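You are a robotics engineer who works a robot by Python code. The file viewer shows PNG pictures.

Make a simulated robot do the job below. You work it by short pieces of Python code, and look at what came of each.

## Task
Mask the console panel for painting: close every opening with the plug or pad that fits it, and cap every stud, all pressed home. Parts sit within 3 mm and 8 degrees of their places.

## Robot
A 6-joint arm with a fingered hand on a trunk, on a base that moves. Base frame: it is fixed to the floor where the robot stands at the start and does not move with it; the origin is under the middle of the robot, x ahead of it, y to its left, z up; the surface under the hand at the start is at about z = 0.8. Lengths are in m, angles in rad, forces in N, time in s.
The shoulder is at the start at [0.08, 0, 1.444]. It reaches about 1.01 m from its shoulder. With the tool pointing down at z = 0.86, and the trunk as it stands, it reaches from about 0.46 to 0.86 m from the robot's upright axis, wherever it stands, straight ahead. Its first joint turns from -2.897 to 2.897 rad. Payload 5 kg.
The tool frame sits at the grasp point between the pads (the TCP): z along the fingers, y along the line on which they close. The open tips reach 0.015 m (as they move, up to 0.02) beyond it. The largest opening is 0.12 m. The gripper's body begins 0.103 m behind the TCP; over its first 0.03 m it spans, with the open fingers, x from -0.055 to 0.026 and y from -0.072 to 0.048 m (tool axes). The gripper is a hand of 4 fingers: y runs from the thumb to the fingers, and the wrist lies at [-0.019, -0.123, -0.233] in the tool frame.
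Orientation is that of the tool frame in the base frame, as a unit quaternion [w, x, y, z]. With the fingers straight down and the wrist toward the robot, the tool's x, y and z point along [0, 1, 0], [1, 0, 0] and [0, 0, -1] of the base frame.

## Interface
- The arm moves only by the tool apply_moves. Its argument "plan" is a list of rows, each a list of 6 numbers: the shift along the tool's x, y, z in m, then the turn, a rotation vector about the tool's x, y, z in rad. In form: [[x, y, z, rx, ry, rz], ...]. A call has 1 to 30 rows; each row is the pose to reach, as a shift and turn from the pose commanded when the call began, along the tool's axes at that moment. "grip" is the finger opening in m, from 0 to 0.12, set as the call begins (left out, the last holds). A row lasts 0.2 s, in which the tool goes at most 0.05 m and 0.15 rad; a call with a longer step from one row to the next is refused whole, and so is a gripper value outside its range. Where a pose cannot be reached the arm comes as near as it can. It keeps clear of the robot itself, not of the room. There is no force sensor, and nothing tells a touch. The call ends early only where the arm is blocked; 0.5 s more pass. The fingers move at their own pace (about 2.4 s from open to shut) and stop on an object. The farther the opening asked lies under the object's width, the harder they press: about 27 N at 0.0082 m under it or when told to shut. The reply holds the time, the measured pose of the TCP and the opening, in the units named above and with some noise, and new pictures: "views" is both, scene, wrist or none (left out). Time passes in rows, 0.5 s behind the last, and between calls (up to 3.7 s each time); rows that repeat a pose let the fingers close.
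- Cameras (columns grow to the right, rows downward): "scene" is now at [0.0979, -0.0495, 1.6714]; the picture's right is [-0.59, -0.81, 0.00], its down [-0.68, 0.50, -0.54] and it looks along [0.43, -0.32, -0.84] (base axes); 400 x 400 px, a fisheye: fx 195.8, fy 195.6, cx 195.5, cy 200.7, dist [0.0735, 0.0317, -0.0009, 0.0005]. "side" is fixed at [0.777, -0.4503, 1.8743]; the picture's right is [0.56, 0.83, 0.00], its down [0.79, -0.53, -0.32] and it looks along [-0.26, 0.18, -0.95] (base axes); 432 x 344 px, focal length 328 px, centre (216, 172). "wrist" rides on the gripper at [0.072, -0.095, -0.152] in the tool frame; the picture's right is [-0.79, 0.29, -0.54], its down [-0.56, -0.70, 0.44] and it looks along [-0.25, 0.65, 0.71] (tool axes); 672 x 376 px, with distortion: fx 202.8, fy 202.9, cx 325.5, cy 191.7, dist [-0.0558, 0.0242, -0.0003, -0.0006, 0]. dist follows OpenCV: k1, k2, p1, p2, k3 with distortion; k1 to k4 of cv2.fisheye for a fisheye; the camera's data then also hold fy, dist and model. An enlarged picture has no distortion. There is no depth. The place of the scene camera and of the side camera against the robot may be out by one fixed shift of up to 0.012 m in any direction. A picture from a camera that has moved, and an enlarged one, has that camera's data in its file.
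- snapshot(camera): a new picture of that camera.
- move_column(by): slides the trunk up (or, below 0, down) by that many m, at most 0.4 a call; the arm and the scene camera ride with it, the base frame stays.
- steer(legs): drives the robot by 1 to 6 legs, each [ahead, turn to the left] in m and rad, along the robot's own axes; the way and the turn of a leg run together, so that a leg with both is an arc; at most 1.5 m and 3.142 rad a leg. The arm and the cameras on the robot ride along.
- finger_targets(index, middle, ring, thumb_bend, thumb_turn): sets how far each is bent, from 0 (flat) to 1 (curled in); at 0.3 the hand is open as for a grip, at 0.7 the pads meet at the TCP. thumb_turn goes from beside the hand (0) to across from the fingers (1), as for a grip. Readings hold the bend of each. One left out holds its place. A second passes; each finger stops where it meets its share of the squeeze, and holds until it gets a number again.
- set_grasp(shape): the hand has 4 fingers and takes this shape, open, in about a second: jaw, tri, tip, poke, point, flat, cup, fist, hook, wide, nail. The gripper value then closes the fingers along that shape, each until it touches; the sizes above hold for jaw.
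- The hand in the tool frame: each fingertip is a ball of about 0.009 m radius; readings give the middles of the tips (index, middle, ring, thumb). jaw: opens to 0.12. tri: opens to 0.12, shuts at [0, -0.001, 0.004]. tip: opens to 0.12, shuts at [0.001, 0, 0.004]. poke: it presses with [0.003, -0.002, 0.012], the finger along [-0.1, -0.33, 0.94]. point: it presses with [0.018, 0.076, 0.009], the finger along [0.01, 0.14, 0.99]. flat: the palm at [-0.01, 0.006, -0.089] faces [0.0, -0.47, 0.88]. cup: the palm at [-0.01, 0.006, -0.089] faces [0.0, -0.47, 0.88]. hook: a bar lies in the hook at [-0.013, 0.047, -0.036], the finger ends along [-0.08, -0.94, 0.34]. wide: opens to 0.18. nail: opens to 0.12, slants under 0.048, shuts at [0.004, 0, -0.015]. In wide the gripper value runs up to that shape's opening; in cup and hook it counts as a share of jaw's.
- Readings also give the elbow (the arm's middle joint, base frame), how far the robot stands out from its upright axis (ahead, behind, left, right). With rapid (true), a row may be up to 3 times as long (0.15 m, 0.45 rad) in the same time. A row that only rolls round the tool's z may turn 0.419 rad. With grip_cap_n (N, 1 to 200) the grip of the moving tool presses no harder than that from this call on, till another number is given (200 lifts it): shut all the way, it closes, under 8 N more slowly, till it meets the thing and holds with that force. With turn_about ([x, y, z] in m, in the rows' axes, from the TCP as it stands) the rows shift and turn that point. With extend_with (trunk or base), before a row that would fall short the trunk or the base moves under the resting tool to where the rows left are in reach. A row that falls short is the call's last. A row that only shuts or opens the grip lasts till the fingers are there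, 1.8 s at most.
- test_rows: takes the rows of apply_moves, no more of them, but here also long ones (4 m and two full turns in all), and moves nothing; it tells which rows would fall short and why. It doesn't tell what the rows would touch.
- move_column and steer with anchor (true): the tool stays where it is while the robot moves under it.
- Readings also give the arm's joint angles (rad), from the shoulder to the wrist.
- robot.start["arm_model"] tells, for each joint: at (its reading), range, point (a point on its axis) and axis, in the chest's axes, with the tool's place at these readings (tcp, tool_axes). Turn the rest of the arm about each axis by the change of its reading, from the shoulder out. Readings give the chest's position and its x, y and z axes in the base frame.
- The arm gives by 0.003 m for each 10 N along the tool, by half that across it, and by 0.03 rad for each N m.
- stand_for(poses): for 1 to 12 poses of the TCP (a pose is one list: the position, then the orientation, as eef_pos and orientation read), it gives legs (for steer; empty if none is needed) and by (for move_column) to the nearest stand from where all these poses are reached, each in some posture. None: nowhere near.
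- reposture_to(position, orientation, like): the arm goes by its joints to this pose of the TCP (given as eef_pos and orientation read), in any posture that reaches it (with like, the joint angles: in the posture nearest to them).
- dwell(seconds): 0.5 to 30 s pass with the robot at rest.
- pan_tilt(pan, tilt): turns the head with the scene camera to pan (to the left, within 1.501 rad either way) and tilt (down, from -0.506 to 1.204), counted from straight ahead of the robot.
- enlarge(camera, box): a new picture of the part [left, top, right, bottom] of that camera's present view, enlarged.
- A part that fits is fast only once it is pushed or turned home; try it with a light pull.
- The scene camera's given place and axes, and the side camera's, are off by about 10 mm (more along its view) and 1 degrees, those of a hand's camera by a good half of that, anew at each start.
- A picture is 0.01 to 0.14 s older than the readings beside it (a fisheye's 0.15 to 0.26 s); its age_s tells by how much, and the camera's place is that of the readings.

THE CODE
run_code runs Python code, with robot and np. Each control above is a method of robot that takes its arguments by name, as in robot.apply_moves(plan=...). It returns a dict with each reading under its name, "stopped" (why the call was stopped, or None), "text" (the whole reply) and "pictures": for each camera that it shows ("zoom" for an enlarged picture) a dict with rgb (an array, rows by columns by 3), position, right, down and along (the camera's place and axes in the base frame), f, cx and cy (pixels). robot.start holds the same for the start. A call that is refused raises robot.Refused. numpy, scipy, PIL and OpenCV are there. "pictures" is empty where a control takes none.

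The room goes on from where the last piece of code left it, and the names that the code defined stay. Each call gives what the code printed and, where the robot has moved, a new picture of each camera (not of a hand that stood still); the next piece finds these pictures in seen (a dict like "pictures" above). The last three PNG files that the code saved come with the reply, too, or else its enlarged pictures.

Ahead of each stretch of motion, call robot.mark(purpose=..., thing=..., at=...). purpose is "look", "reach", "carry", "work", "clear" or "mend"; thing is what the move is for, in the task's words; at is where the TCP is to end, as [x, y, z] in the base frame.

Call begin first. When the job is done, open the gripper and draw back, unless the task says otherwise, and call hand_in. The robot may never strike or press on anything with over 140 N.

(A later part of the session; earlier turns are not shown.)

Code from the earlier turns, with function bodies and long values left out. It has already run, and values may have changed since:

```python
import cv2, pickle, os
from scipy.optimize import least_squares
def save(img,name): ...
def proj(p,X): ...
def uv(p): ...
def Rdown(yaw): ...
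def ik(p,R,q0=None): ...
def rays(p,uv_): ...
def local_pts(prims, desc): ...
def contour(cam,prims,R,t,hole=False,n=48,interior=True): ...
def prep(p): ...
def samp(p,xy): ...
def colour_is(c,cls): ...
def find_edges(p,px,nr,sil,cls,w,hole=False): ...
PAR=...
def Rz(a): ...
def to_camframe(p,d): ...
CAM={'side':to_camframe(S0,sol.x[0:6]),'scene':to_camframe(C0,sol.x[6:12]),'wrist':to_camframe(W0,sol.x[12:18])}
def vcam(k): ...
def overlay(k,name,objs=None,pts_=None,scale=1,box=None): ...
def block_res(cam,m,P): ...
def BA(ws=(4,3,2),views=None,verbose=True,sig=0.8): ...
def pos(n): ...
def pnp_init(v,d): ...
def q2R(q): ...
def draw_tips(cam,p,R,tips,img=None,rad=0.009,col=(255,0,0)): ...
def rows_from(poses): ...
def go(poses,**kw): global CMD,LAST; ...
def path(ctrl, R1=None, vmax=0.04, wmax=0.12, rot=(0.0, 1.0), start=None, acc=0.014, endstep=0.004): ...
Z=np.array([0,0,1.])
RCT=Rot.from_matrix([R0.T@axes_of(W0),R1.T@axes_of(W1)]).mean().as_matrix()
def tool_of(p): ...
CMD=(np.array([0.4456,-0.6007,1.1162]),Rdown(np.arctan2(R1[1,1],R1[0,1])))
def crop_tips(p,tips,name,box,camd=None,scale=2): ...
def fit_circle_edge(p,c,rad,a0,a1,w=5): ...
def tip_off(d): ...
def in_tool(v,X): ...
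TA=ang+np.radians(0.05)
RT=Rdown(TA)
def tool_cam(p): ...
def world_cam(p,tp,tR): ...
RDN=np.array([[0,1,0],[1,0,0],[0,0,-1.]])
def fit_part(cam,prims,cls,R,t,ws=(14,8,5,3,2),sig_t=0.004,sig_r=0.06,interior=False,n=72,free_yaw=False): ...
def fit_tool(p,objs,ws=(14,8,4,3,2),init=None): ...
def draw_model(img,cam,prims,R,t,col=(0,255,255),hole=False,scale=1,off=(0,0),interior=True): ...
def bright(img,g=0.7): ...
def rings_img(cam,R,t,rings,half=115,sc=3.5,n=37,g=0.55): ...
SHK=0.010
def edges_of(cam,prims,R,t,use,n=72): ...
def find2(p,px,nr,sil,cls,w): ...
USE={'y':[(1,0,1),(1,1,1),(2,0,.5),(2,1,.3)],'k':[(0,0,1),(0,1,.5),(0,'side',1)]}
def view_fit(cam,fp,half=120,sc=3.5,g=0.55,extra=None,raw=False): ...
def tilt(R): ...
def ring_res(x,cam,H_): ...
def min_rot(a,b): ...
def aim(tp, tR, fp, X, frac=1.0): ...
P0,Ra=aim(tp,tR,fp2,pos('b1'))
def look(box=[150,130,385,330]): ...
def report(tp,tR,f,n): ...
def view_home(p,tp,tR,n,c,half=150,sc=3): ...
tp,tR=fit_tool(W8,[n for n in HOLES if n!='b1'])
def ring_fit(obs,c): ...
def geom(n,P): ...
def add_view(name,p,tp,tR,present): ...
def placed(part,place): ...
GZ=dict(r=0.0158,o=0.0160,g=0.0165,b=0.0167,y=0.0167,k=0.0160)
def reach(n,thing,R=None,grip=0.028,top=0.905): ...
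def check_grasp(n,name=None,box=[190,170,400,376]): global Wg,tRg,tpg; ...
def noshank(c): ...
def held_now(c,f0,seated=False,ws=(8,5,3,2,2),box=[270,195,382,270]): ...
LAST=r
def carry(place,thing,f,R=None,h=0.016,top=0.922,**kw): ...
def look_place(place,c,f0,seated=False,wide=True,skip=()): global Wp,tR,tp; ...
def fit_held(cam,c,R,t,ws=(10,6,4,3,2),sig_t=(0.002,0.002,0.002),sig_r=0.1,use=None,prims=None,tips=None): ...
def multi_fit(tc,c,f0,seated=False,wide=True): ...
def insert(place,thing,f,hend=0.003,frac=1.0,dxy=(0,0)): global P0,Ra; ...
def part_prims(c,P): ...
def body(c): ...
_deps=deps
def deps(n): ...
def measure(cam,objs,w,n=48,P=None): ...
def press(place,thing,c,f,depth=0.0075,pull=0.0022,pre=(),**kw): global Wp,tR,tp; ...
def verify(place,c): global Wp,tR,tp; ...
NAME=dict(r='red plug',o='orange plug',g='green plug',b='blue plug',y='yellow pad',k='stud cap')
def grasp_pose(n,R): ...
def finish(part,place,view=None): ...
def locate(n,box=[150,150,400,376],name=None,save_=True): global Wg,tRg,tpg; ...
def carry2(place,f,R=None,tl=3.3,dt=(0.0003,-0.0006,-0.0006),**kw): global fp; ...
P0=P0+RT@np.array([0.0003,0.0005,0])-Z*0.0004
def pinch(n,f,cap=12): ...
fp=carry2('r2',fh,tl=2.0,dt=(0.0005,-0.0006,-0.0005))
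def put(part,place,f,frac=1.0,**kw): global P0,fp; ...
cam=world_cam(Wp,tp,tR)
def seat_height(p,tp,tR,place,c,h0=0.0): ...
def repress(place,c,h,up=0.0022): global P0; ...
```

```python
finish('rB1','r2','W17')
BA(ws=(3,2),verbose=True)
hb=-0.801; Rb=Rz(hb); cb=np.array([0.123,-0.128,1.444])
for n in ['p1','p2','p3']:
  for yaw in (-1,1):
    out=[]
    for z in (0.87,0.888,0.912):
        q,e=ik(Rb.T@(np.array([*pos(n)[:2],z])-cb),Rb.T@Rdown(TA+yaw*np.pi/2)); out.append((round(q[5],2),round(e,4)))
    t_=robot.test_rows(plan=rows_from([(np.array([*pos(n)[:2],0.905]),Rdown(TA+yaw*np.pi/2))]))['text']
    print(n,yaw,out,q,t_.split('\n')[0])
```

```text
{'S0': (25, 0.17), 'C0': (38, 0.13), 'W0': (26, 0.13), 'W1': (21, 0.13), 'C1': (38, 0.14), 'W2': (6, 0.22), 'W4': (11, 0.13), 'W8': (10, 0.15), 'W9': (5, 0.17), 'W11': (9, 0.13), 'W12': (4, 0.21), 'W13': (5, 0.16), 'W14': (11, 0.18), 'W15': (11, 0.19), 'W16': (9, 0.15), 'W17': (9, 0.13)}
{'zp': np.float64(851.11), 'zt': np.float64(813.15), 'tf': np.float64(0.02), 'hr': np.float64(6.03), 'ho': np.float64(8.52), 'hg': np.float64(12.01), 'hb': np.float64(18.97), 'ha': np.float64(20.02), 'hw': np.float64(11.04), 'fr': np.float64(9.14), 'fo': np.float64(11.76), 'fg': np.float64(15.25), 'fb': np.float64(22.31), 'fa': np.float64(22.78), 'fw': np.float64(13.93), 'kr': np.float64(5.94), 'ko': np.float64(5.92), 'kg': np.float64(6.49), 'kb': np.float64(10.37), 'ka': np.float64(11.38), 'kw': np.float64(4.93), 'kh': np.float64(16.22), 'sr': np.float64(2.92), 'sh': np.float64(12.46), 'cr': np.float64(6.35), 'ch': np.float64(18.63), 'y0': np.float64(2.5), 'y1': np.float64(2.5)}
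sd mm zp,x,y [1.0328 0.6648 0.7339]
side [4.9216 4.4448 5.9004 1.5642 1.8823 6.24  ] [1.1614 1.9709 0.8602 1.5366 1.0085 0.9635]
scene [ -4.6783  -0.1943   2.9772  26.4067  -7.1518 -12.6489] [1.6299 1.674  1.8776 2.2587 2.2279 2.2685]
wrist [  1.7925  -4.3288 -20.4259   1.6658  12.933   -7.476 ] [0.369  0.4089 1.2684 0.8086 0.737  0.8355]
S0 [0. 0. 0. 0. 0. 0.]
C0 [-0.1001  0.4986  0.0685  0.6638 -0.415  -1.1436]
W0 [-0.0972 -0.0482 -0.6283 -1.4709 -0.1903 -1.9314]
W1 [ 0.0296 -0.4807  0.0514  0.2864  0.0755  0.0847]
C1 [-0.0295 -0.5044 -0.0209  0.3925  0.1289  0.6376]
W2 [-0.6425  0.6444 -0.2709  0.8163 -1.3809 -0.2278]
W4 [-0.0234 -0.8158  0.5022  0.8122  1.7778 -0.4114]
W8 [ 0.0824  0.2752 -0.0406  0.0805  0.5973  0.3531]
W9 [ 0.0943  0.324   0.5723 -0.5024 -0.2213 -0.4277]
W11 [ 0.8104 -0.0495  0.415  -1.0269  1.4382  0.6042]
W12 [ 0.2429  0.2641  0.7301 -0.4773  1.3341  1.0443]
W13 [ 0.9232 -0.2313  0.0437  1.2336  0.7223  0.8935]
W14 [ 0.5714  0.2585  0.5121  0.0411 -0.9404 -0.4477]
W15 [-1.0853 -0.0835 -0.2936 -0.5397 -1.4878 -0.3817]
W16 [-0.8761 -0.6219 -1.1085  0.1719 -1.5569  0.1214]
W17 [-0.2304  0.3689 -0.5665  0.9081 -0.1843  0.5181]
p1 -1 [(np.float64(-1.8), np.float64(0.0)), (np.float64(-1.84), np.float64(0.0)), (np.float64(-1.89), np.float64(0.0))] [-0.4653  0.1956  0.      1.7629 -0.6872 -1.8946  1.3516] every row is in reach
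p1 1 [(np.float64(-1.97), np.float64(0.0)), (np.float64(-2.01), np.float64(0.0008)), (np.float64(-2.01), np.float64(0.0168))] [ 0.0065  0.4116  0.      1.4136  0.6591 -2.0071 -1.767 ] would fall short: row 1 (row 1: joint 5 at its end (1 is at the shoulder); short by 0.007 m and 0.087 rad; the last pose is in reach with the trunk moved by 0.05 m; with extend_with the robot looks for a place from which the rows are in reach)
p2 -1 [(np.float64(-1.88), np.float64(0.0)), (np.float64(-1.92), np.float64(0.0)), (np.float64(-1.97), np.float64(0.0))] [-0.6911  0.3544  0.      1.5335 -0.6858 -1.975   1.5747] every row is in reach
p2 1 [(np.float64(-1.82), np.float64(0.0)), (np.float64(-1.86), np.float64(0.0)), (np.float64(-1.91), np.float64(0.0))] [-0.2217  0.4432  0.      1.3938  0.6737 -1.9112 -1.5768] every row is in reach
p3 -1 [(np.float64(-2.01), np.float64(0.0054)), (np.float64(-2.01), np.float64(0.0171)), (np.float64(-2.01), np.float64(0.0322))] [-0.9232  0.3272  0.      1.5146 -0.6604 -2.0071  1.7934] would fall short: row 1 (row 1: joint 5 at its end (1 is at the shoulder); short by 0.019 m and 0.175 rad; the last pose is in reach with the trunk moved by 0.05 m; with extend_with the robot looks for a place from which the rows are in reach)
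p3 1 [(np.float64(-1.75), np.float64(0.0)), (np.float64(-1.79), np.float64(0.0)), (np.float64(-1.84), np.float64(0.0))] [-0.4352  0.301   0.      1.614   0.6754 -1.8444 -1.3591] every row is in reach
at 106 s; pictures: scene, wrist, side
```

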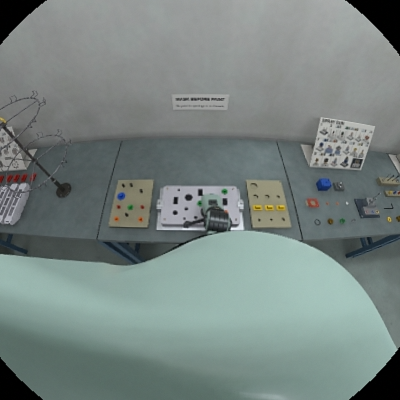

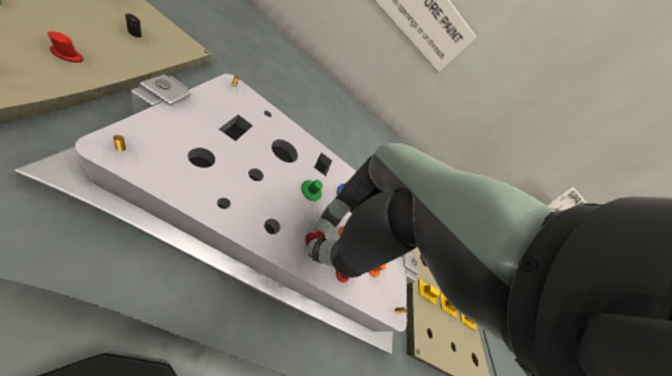

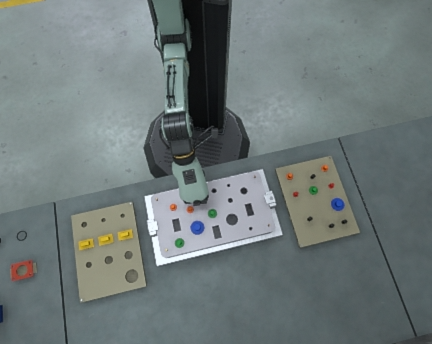

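```python
_body=body
def body(c):
    if c=='y': return [('box',0.019,0.010,-SHK,0),('box',0.02278,0.0139,0.0022,0.0027),('box',0.012,0.006,0.003,0.016),('box',0.0107,0.0047,0.016,0.0176)]
    return _body(c)
USE['y']=[(1,1,1),(2,0,.5),(2,1,.5),(3,1,.3)]
_go=go
def go(poses,**kw):
    if len(poses)>7:
        t_=robot.test_rows(plan=rows_from(poses))['text']
        assert t_.startswith('every row'),t_
    return _go(poses,**kw)
GZ.update({c:0.0195 for c in 'rogby'})
OFF=np.array([-0.0005,0.0003,0.0002])
r=reach('y3','yellow pad',grip=0.026); fg=locate('y3')
tc=tool_cam(Wg); save(np.concatenate([view_fit(tc,fg,half=170,sc=2.4,raw=True),view_fit(tc,fg,half=170,sc=2.4)],1),'ov0.png')
```

```text
t 107.5 rows 1 err(tool) mm [-0.7  0.2 -0.1] mrad [-0.7  2.4 -0.3] w 0.0269 
t 111.0 rows 16 err(tool) mm [0.  0.3 1.2] mrad [-0.5 -2.8  0.7] w 0.0269 
[[0.0014, 0.0217, 0.0062], [-0.0124, -0.0046, -0.0561], [-0.0334, -0.0082, -0.0649], [-0.0001, -0.0228, 0.0031]]
  tool fit: objs ['y1', 'y2'] med 0.47 shift [-0.1 -1.6 -0.   0.  -0.2 -1.1] sd [0.2  0.12 0.32]
  true-cmd [-0.99  1.21  1.66] by map [ 1.53 -0.92 18.03] part fit [ 1.93 -0.38 17.95] [-0.1 -0.1] score 52 med 0.38
at 111 s; pictures: scene, wrist, side, ov0.png
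```

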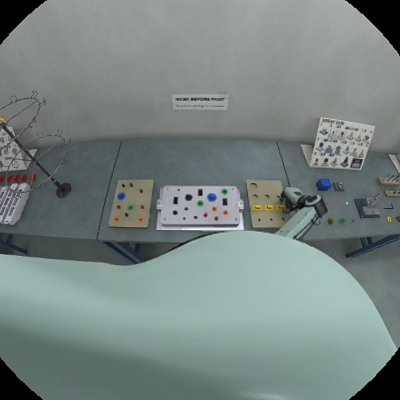

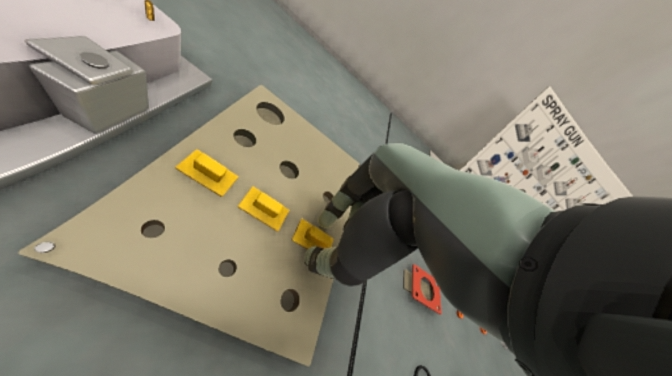

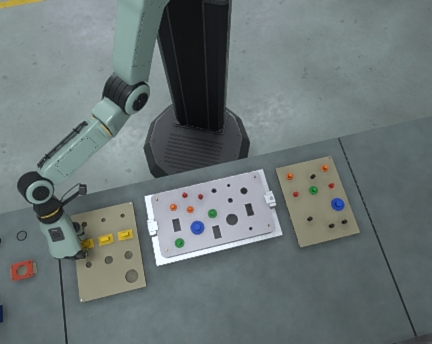

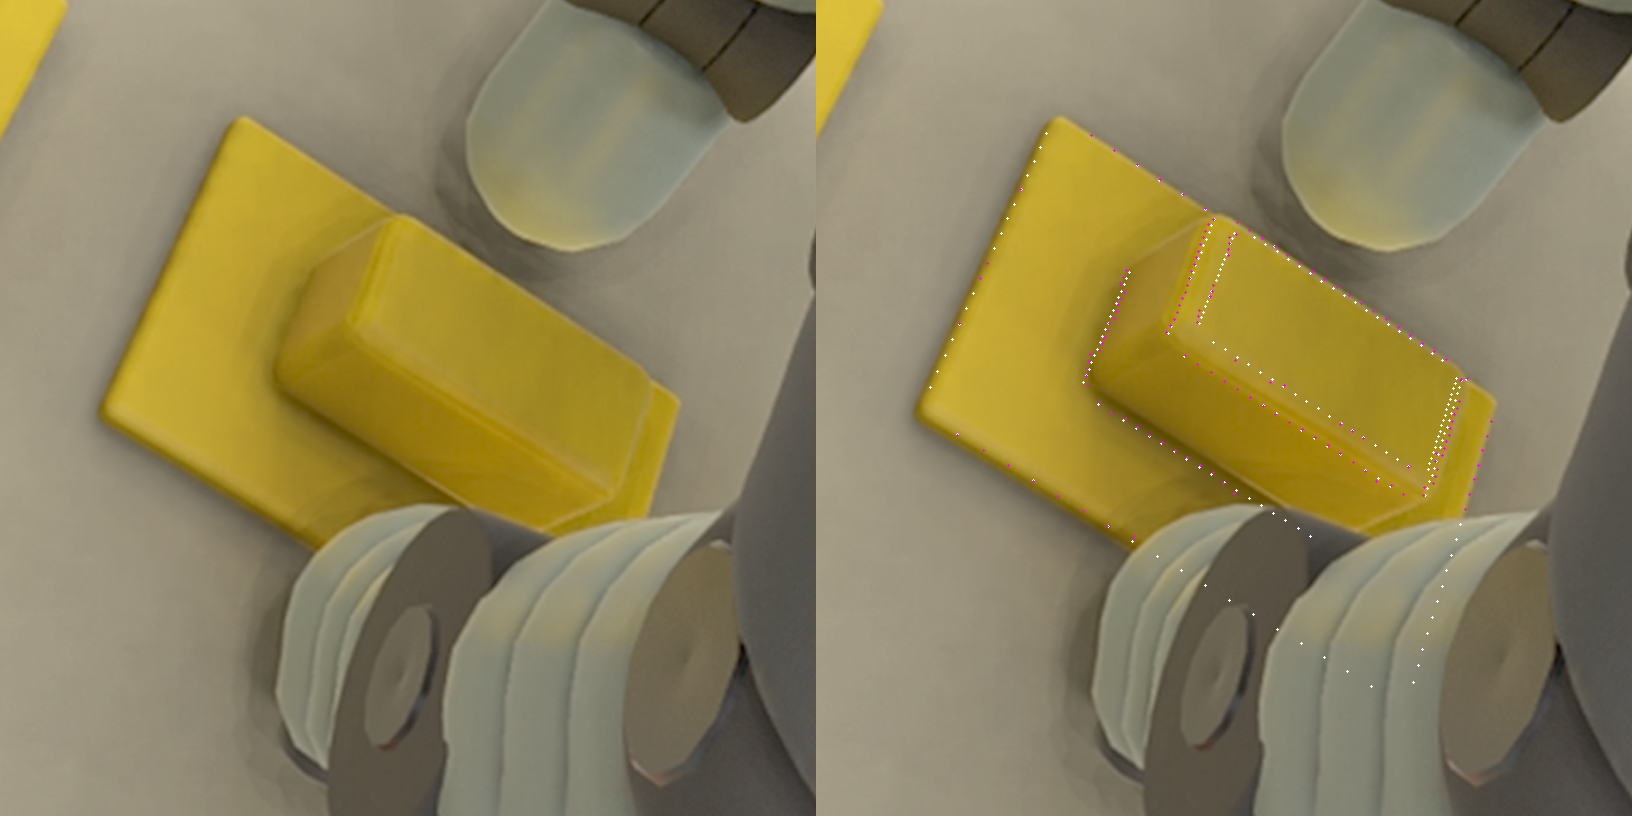

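```python
obs=[(vcam(v),n) for v,n in [('W12','y1'),('W12','y2'),('W12','y3'),('W9','y1'),('W9','y2'),('W9','y3')]]
def box_fit(prims,i,zf,w=4):
    E=[]
    for cam,n in obs:
        _,R,t=geom(n,PAR); L,px,nr,sil,W=edges_of(cam,prims,R,t,[(i,zf,1)],n=120); e,good=find2(cam,px,nr,sil,'y',w); E.append((cam,R,t,L[good],e[good],nr[good],sil[good]))
    a,b=prims[i][1:3]
    for flag in (True,False):
        f=lambda x: np.concatenate([np.sum((proj(cam,t+(L*[1+x[0]/a,1+x[1]/b,1]+Z*x[2])@R.T)-e)*nr,1)[sil==flag] for cam,R,t,L,e,nr,sil in E]+[x/0.002])
        s=least_squares(f,[0,0,0],loss='cauchy',f_scale=0.5,x_scale=1e-3)
        print(i,zf,'sil' if flag else 'int','a %.2f b %.2f z %.2f'%((a+s.x[0])*1000,(b+s.x[1])*1000,(prims[i][3+zf]+s.x[2])*1000),len(s.fun),'med %.2f'%np.median(np.abs(s.fun)))
pr=[('box',0.019,0.010,-1e-4,0),('box',0.0228,0.0139,0.0017,0.0027),('box',0.012,0.006,0.003,0.016),('box',0.0107,0.0047,0.016,0.0176)]
for i,zf in [(1,0),(1,1),(2,0),(2,1),(3,1)]: box_fit(pr,i,zf)
```

```text
1 0 sil a 22.87 b 13.60 z 0.16 273 med 0.14
1 0 int a 22.80 b 13.90 z 1.70 3 med 0.00
1 1 sil a 22.82 b 13.96 z 2.43 345 med 0.12
1 1 int a 23.08 b 13.68 z 2.60 151 med 0.75
2 0 sil a 12.00 b 6.00 z 3.00 3 med 0.00
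2 0 int a 12.11 b 6.07 z 3.01 363 med 0.67
2 1 sil a 12.13 b 6.00 z 16.12 6 med 0.06
2 1 int a 12.34 b 5.88 z 15.86 609 med 0.44
3 1 sil a 10.87 b 4.70 z 17.75 33 med 0.05
3 1 int a 10.96 b 4.51 z 17.66 382 med 1.33
at 111 s; pictures: none, as the robot has not moved
```

```python
PAR.update(y0=0.0004,y1=0.0025,fa=0.02283,fw=0.01385)
BA(ws=(3,2,2),verbose=False); print({k:round(PAR[k]*1000,2) for k in ['y0','y1','fa','fw','zp','zt']},[uv(pos(n))*1000 for n in ['y1','y2','y3']])
def body(c):
    if c=='y': return [('box',0.019,0.010,-SHK,0),('box',PAR['fa'],PAR['fw'],PAR['y0'],PAR['y1']),('box',0.0121,0.006,0.003,0.016),('box',0.0109,0.0047,0.016,0.0177)]
    return _body(c)
USE['y']=[(1,0,1),(1,1,.4),(2,0,.5),(2,1,.7),(3,1,.2)]
fg=locate('y3'); fh=pinch('y3',fg)
def yaw_in_tool(f): 
    a=np.degrees(np.arctan2(f['R'][1,0],f['R'][0,0])); return (a+90)%180-90
print('yaw',yaw_in_tool(fh))
OFF=np.array([0,0,0.0])
fp=carry2('p1',fh,R=Rdown(TA-np.pi/2),tl=2.0,dt=(0.0003,-0.0006,-0.0007),top=0.917); print('yaw',yaw_in_tool(fp))
tc=tool_cam(Wp); save(np.concatenate([view_fit(tc,fp,half=170,sc=2.4,raw=True),view_fit(tc,fp,half=170,sc=2.4)],1),'ov1.png')
```

```text
{'y0': np.float64(2.5), 'y1': np.float64(2.5), 'fa': np.float64(22.78), 'fw': np.float64(13.92), 'zp': np.float64(851.12), 'zt': np.float64(813.16)} [array([ 685.5772, -386.333 ,  813.1639]), array([ 685.8181, -448.4137,  813.1639]), array([ 686.0293, -510.5606,  813.1639])]
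  tool fit: objs ['y1', 'y2', 'y3'] med 0.52 shift [-0.3 -1.6  0.2 -0.6 -0.1 -1.8] sd [0.17 0.11 0.23]
  true-cmd [-1.    1.06  1.48] by map [ 1.56 -0.78 18.21] part fit [ 1.82 -0.25 18.03] [-0.1 -0.4] score 67 med 0.37
  grasp error [ 0.82 -0.25 -1.47]
t 111.9 rows 2 err(tool) mm [-0.1 -1.   0.2] mrad [-0.5 -2.8  2.4] w 0.0043 
[[0.0022, 0.0131, 0.0058], [-0.0124, -0.0046, -0.0561], [-0.0334, -0.0082, -0.0649], [0.0, -0.0155, 0.0037]]
  tool fit: objs ['y1', 'y2'] med 0.61 shift [ 0.2 -1.3 -0.7 -1.2  0.3  0.8] sd [0.2  0.12 0.32]
  true-cmd [-0.83  1.4   0.75] by map [ 1.43 -1.14 20.03] part fit [ 2.29 -0.73 20.01] [-0.3 -0.2] score 46 med 0.91
  tips r [13.9 14.7] z [14.1 16.4]
yaw 0.1707616553107556
t 116.6 rows 22 err(tool) mm [-0.2  0.4  0.2] mrad [ 4.7  1.6 -2.8] w 0.0042 
[[0.0014, 0.0111, 0.0044], [-0.0112, -0.0034, -0.069], [-0.0327, -0.0048, -0.0777], [0.0, -0.0137, 0.004]]
  tool fit: objs ['P_b1', 'P_g3', 'P_o2', 'P_r1', 's4'] med 0.32 shift [ 1.5 -0.6 -0.1  0.4  0.1  0. ] sd [0.08 0.07 0.11]
  true-cmd [-0.59  0.8   0.03]
  alts [([1.8, -0.4, 21.7], [1.2, 1.0], 68), ([1.8, -0.4, 21.7], [1.2, 0.8], 68), ([1.8, -0.5, 21.5], [1.1, 1.0], 68), ([1.7, -0.2, 21.9], [1.3, 0.7], 68)]
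  in hand [ 1.8 -0.4 21.7] [1.2 1. ] score 68 med 0.23 | to place x,y (left,ahead) -1.52 -0.04 height 13.64 tilt [0.8 1.2] sd [0.21 0.42 0.67]
  tips r [11.2 15.5 13.8] z [17.5 90.3 17.4]
yaw -3.872213278678558
at 117 s; pictures: scene, wrist, side, ov0.png, ov1.png
```

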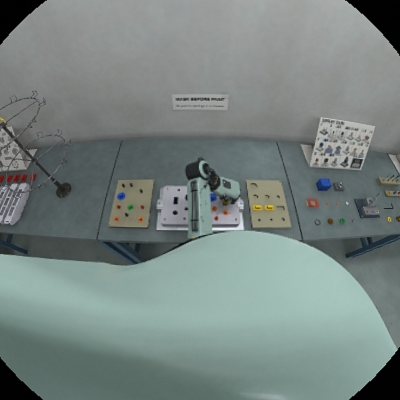

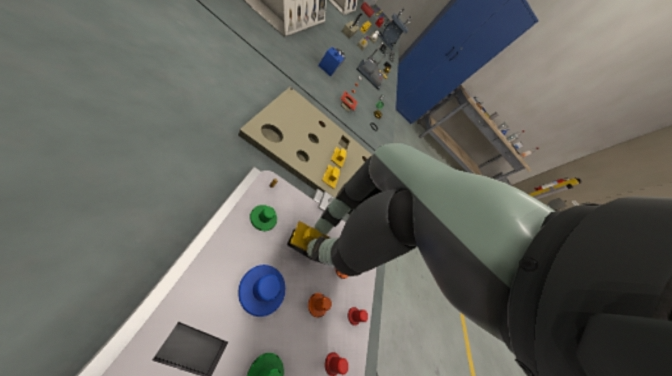

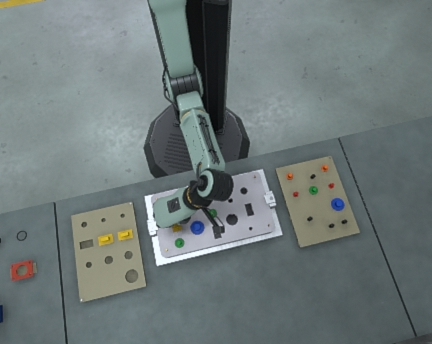

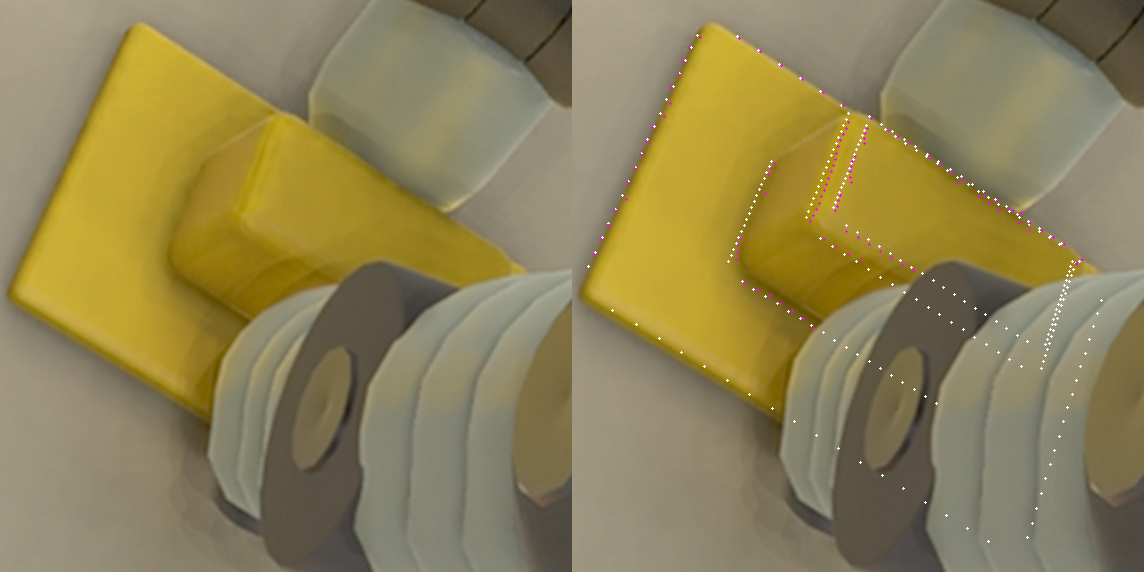

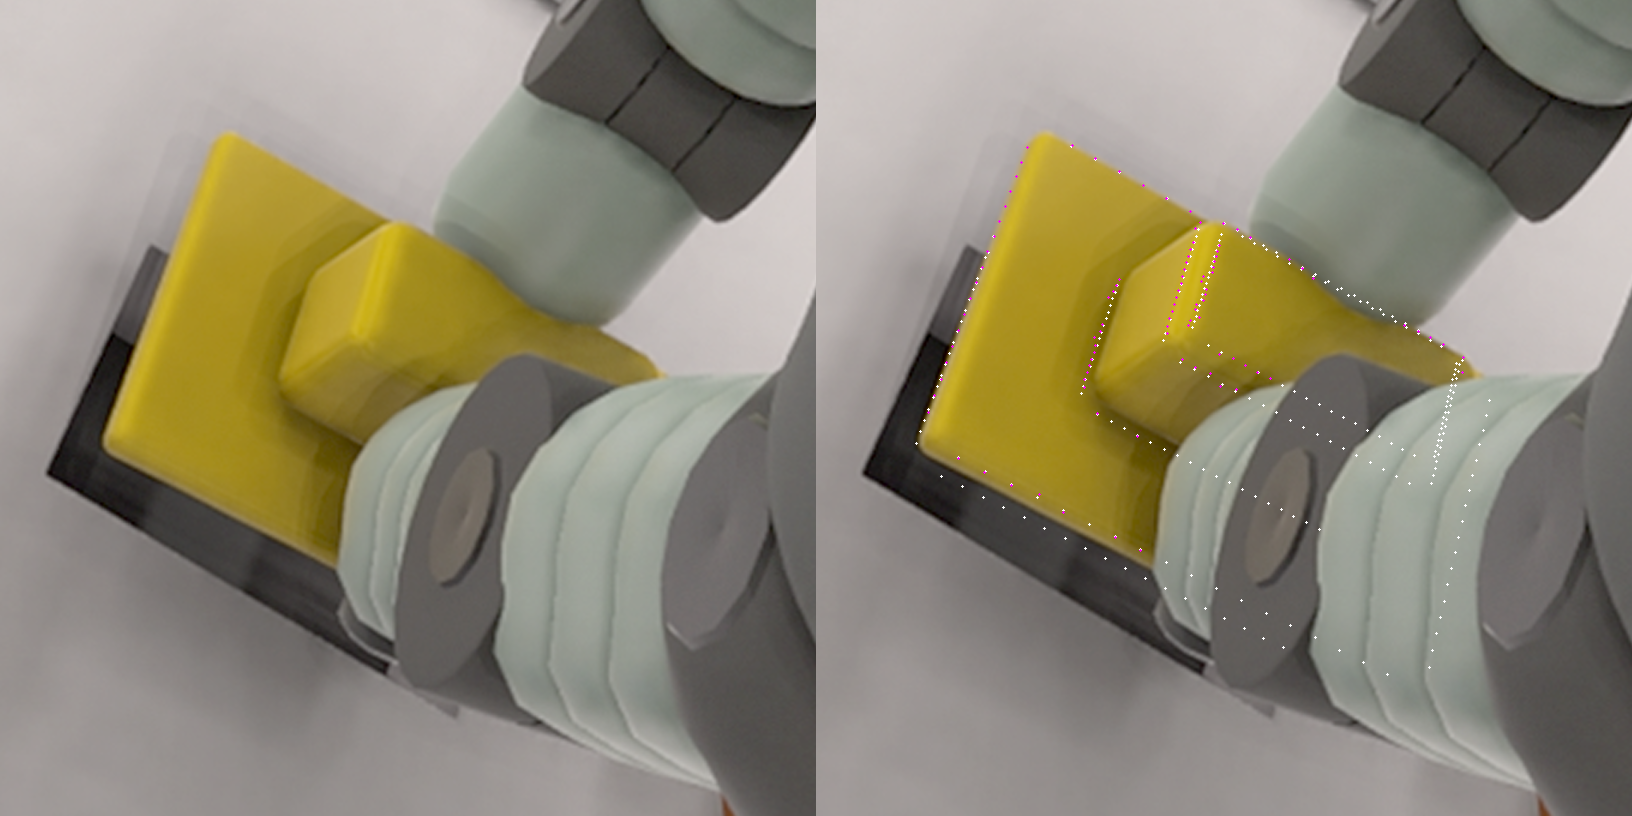

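```python
def body(c):
    if c=='y': return [('box',0.0185,0.0095,-0.005,0),('box',0.02283,0.0138,0.0004,0.0025),('box',0.0121,0.006,0.003,0.016),('box',0.0109,0.0047,0.016,0.0177)]
    return _body(c)
DTH=0.002
fp=multi_fit(tc,'y',fp); report(tp,tR,fp,'p1'); print('yaw',yaw_in_tool(fp),fp['sd'])
fq=fit_held(tc,'y',fp['R'],fp['t'],ws=(4,3,2,2),sig_t=[0.004]*3); report(tp,tR,fq,'p1'); print('yaw',yaw_in_tool(fq))
q=(np.array(LAST['fingertips'])[[0,3]]-fp['t'])@fp['R']*1000; print(q)
save(np.concatenate([view_fit(tc,fp,half=170,sc=2.4),view_fit(tc,fq,half=170,sc=2.4)],1),'ov1.png')
```

```text
alts [([1.3, -0.7, 21.1], [0.9, 0.8], 46), ([1.1, -0.3, 21.6], [1.1, 0.3], 45), ([1.1, -0.4, 21.5], [1.1, 0.3], 45), ([1.2, -0.4, 21.4], [1.1, 0.4], 45)]
  in hand [ 1.3 -0.7 21.1] [0.9 0.8] score 46 med 0.40 | to place x,y (left,ahead) -1.25 -0.54 height 14.20 tilt [1. 1.] sd [0.21 0.38 0.6 ]
yaw -3.8513755634323275 [0.0002 0.0004 0.0006 0.0101 0.015  0.0091]
  in hand [ 1.4 -0.8 20.9] [0.1 1. ] score 44 med 0.43 | to place x,y (left,ahead) -1.07 -0.38 height 14.40 tilt [0.8 0.2] sd [0.3  0.55 0.87]
yaw -4.001499039854295
[[ -0.913  -11.4722  16.8713]
 [ -0.6501  13.3691  16.8825]]
at 117 s; pictures: ov1.png
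```

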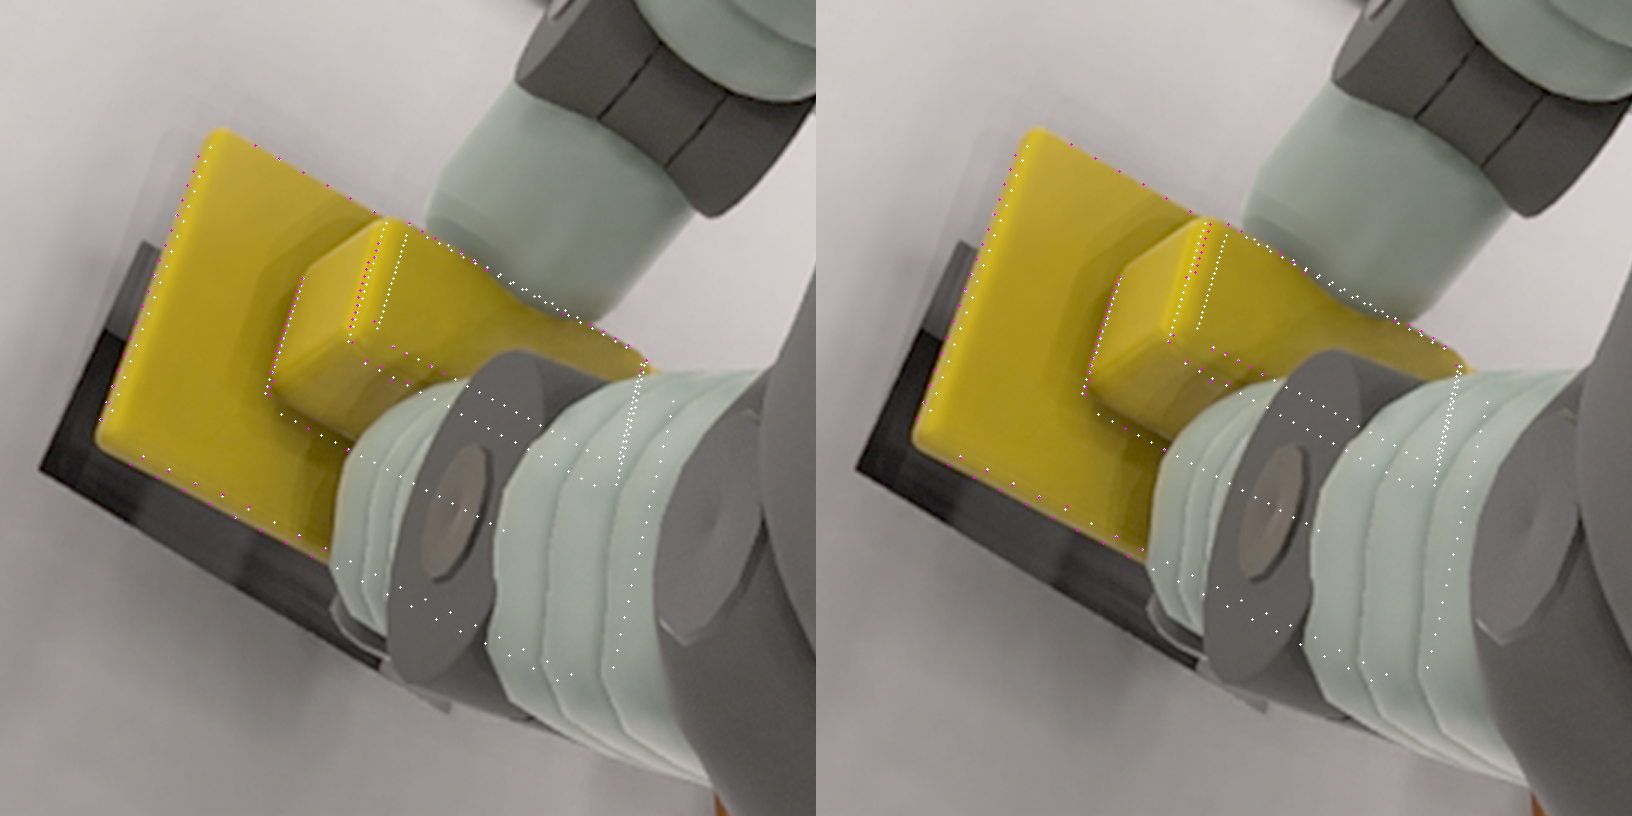

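```python
r=insert('p1','yellow pad',fp,hend=0.0025); fp=look_place('p1','y',fp,seated=True,wide=False)
def yaw_err(place,f):
    M=geom(place,PAR)[1].T@tR@f['R']; return (np.degrees(np.arctan2(M[1,0],M[0,0]))+90)%180-90
print('yaw err',yaw_err('p1',fp))
def pad_view(f):
    tc=tool_cam(Wp); save(np.concatenate([view_fit(tc,f,half=170,sc=2.4,raw=True),view_fit(tc,f,half=170,sc=2.4)],1),'ov1.png')
pad_view(fp)
```

```text
yaw fix 3.81
t 117.9 rows 5 err(tool) mm [ 1.   0.6 -0.4] mrad [ 3.6  0.3 -2.2] w 0.0042 
[[0.0014, 0.0111, 0.0044], [-0.0112, -0.0034, -0.069], [-0.0327, -0.0048, -0.0777], [0.0, -0.0137, 0.004]]
  tool fit: objs ['P_b1', 'P_g3', 'P_o2', 'P_r1', 's4'] med 0.37 shift [ 1.  -1.7  1.2  0.7  0.4  2.2] sd [0.06 0.06 0.11]
  true-cmd [-0.34  1.28 -0.32]
  in hand [ 1.4 -0.4 21.2] [-0.4  0.4] score 43 med 0.46 | to place x,y (left,ahead) -0.01 0.53 height 2.79 tilt [ 0.7 -1.1] sd [0.24 0.41 0.63]
  tips r [11.4 12.5 13.4] z [16.8 90.2 17.1]
yaw err 0.5192470260214179
at 118 s; pictures: scene, wrist, side, ov1.png
```

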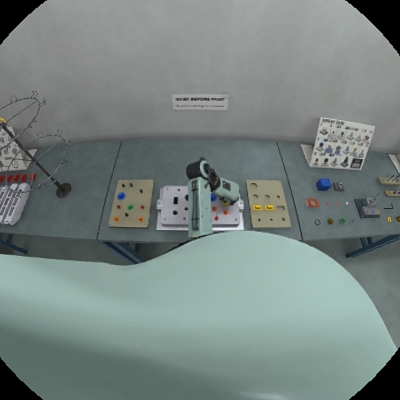

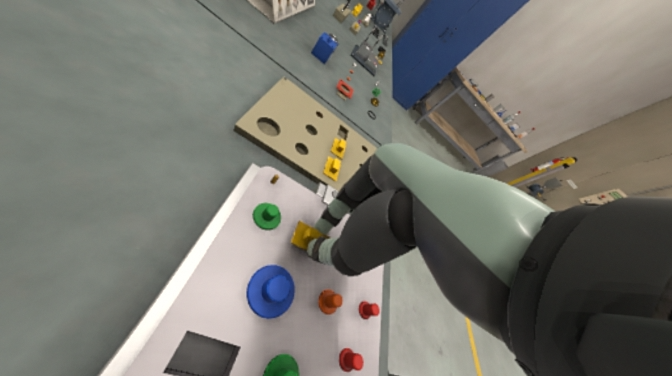

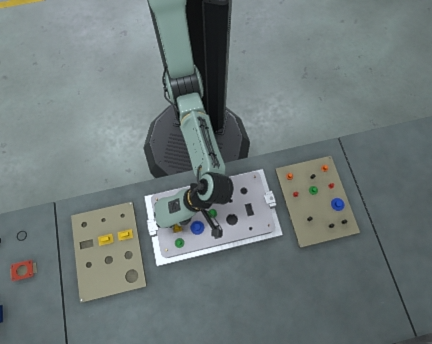

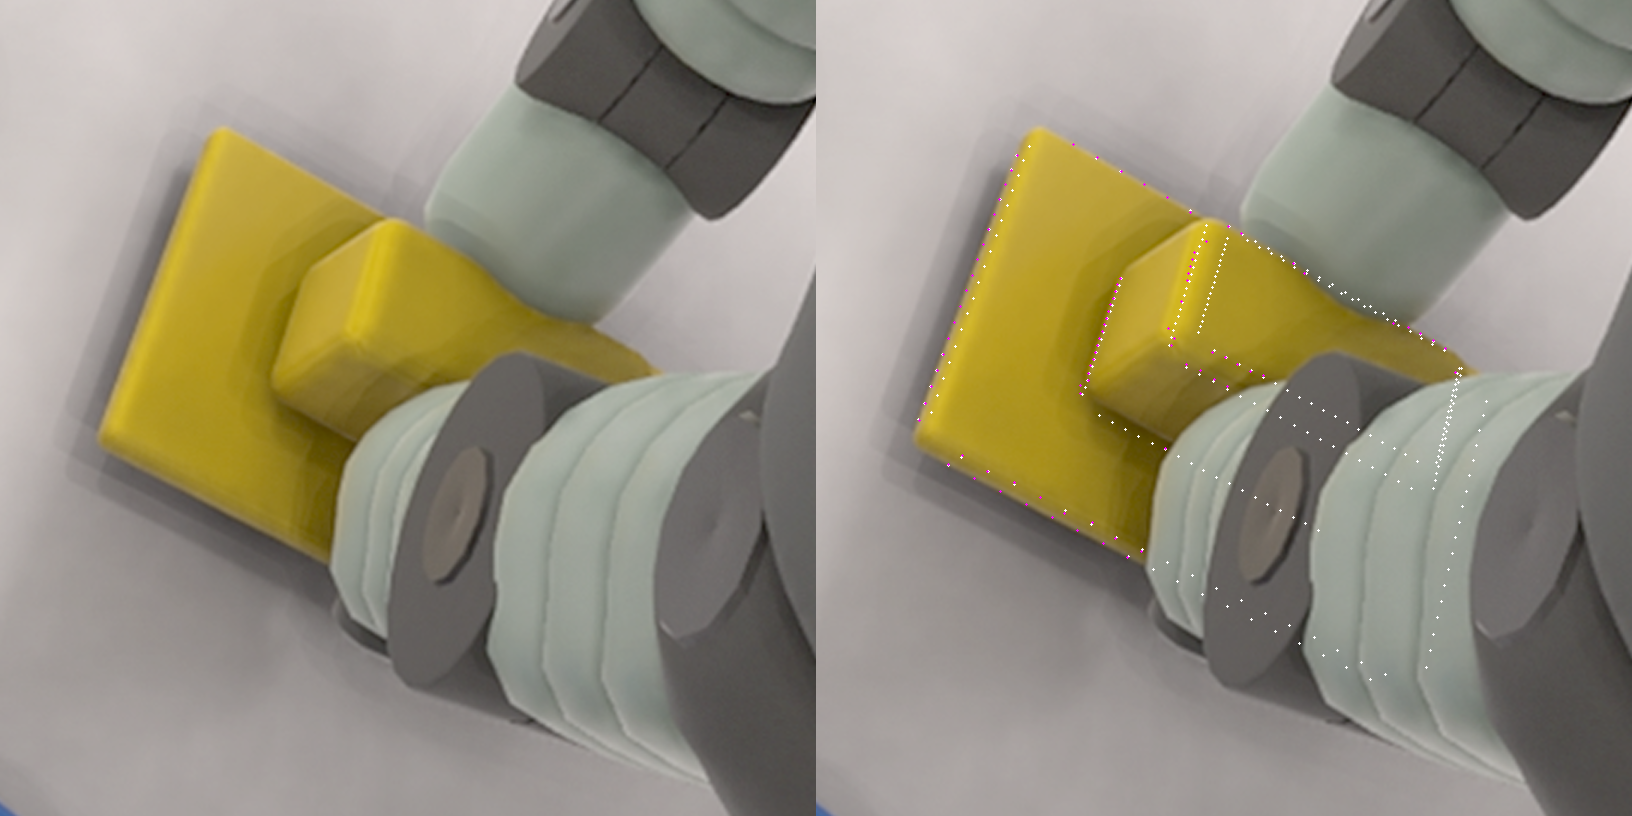

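```python
P0=P0-RT@np.array([0,0.0003,0])
fs=press('p1','yellow pad','y',fp,pull=0.0018); print('off',RT.T@(fs['t']-pos('p1'))*1000)
fp=multi_fit(tool_cam(Wp),'y',fp,seated=True,wide=False); report(tp,tR,fp,'p1'); print('yaw err',yaw_err('p1',fp)); pad_view(fp)
```

```text
t 119.4 rows 6 err(tool) mm [0.4 0.6 2.1] mrad [ 3.2 -1.6 -2.2] w 0.0042 
[[0.0013, 0.0112, 0.0059], [-0.0112, -0.0034, -0.069], [-0.0327, -0.0048, -0.0777], [0.0, -0.0137, 0.004]]
  tool fit: objs ['P_b1', 'P_g3', 'P_o2', 'P_r1', 's4'] med 0.38 shift [ 0.6 -1.3 -1.1  0.5  0.5  1.6] sd [0.06 0.05 0.1 ]
  true-cmd [-0.47  1.09  2.45]
  SEAT p1 height -0.08 mm tilt [ 0.5 -0.8] score 40 med 0.35
  seated in tool [ 1.32 -0.53 20.56]
off [-0.0232 -0.035   0.0831]
  in hand [ 1.2 -0.1 21.2] [-0.3  0.1] score 42 med 0.32 | to place x,y (left,ahead) -0.44 -0.21 height -0.69 tilt [ 0.9 -1. ] sd [0.21 0.4  0.63]
yaw err 0.2560591453781882
at 119 s; pictures: scene, wrist, side, ov1.png
```

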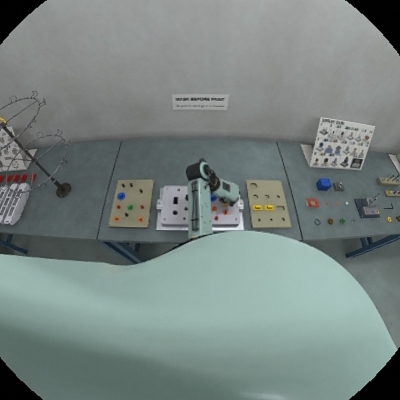

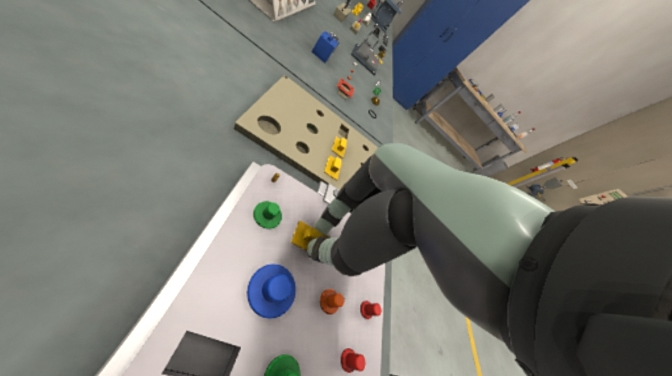

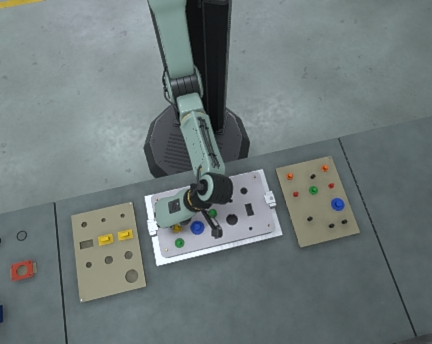

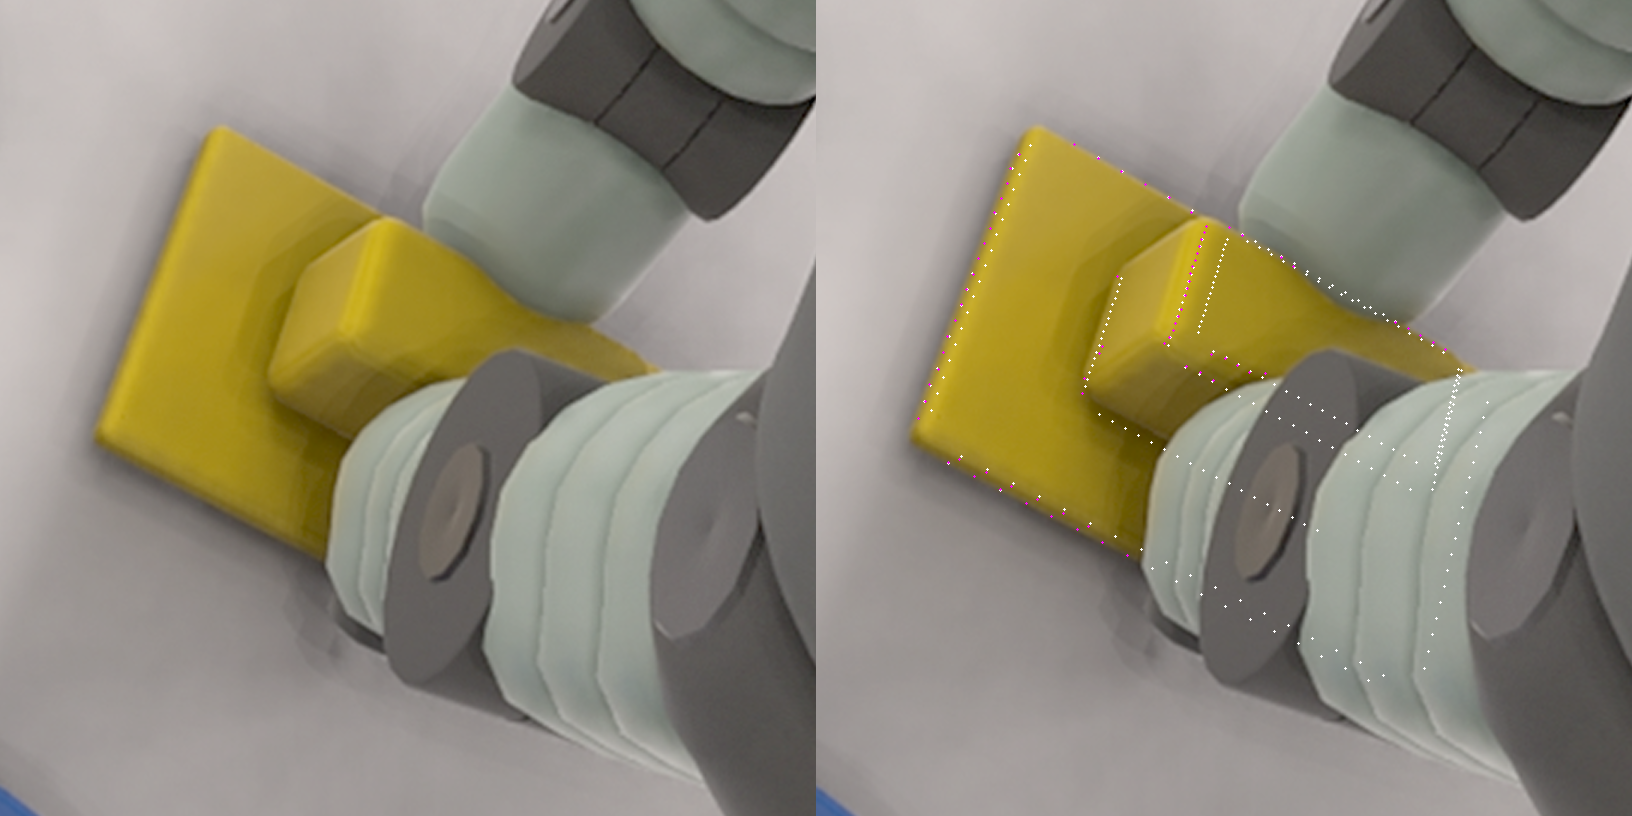

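```python
def part_prims(c,P):
    if c=='k': return [('cyl',P['cr'],0,P['ch'])]
    if c=='y': return [('box',0.02283,0.0138,0.0004,0.0025),('box',0.0117,0.0057,0.003,0.0168)]
    return body(c)[1:]
def deps(n): return [d for d in _deps(n) if d not in('ka','kw','fa','fw')]
finish('y3','p1','W18')
BA(ws=(3,2,2),verbose=False); print(RCT@CAM['wrist'][:3]*1000,CAM['wrist'][3:]*1000,PAR['zp'],PAR['zt'],[uv(pos(n))*1000 for n in ['y1','y2','p2']])
GZ['y']=0.0185; OFF=np.array([-0.0007,0.0007,0.0007])
r=reach('y2','yellow pad',grip=0.026,top=0.903); fg=locate('y2'); fh=pinch('y2',fg); print('yaw',yaw_in_tool(fh))
OFF=np.array([0,0,0.0])
fp=carry2('p2',fh,R=Rdown(TA+np.pi/2),tl=1.0,dt=(0.0,-0.0003,0.0),top=0.917); print('yaw',yaw_in_tool(fp),yaw_err('p2',fp)); pad_view(fp)
```

```text
[  6.5903  -9.9649 -17.8976] [ 1.7759 12.7316 -7.8013] 0.8515547261019873 0.8135355868725985 [array([ 685.5985, -385.8279,  813.5356]), array([ 685.853 , -447.9968,  813.5356]), array([ 748.4527, -101.9561,  851.5547])]
t 121.1 rows 1 err(tool) mm [ 0.8 -0.7  0.3] mrad [ 3.6  0.3 -2.2] w 0.0255 
t 126.1 rows 24 err(tool) mm [-0.8  0.8 -2.3] mrad [-0.   0.  -4.8] w 0.025 
[[0.0016, 0.0226, 0.005], [-0.0105, -0.0042, -0.0558], [-0.0323, -0.0077, -0.0651], [-0.0004, -0.023, 0.0044]]
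  tool fit: objs ['y1', 'y2'] med 0.30 shift [ 0.4 -0.5 -0.4 -0.   0.2 -0.5] sd [0.23 0.13 0.35]
  true-cmd [-1.48  0.97 -0.86] by map [ 1.88 -0.25 20.05] part fit [ 1.94  0.08 20.03] [-0.3 -0.4] score 64 med 0.42
  grasp error [0.94 0.08 1.53]
t 127.0 rows 2 err(tool) mm [-0.9  1.5 -1.1] mrad [-0.   0.  -4.8] w 0.004 
[[0.0024, 0.0132, 0.0049], [-0.0105, -0.0042, -0.0558], [-0.0323, -0.0077, -0.0651], [0.0003, -0.0148, 0.004]]
  tool fit: objs ['y1'] med 0.34 shift [-0.8 -1.2 -1.5 -0.7  0.2  0.1] sd [0.46 0.18 0.76]
  true-cmd [-1.59  0.3  -1.73] by map [ 2.    0.38 19.77] part fit [ 1.71  0.67 19.73] [-0.5 -0.2] score 47 med 0.48
  tips r [12.6 15.4] z [14.8 15.8]
yaw 0.26536478561496324
t 131.7 rows 22 err(tool) mm [-0.3  0.6 -0.6] mrad [-1.  -0.7  1.5] w 0.0071 
[[0.0016, 0.0125, 0.0051], [-0.0101, -0.0023, -0.0692], [-0.0331, -0.0053, -0.0782], [-0.0002, -0.0132, 0.0027]]
  tool fit: objs ['P_b1', 'P_g2', 'P_o2', 'P_p1', 'P_r2', 'b2', 'g1', 'o3', 'o4', 'p3', 'r3', 'r4', 's3'] med 0.21 shift [-1.4 -0.6  0.3  0.4  2.4 -1. ] sd [0.05 0.05 0.13]
  true-cmd [-0.05  0.89 -0.31]
  alts [([1.7, 0.2, 18.7], [-0.5, 1.5], 48), ([1.7, 0.2, 18.6], [-0.1, 1.6], 48), ([1.6, 0.3, 18.7], [-0.0, 1.4], 47), ([1.5, 0.5, 18.9], [0.2, 1.3], 46)]
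  in hand [ 1.7  0.2 18.7] [-0.5  1.5] score 48 med 0.34 | to place x,y (left,ahead) -0.22 0.93 height 17.38 tilt [0.5 0.4] sd [0.21 0.38 0.57]
  tips r [11.9 12.  14. ] z [13.9 87.9 15.6]
yaw -2.9112722586864948 2.834443311155269
at 132 s; pictures: scene, wrist, side, ov0.png, ov1.png
```

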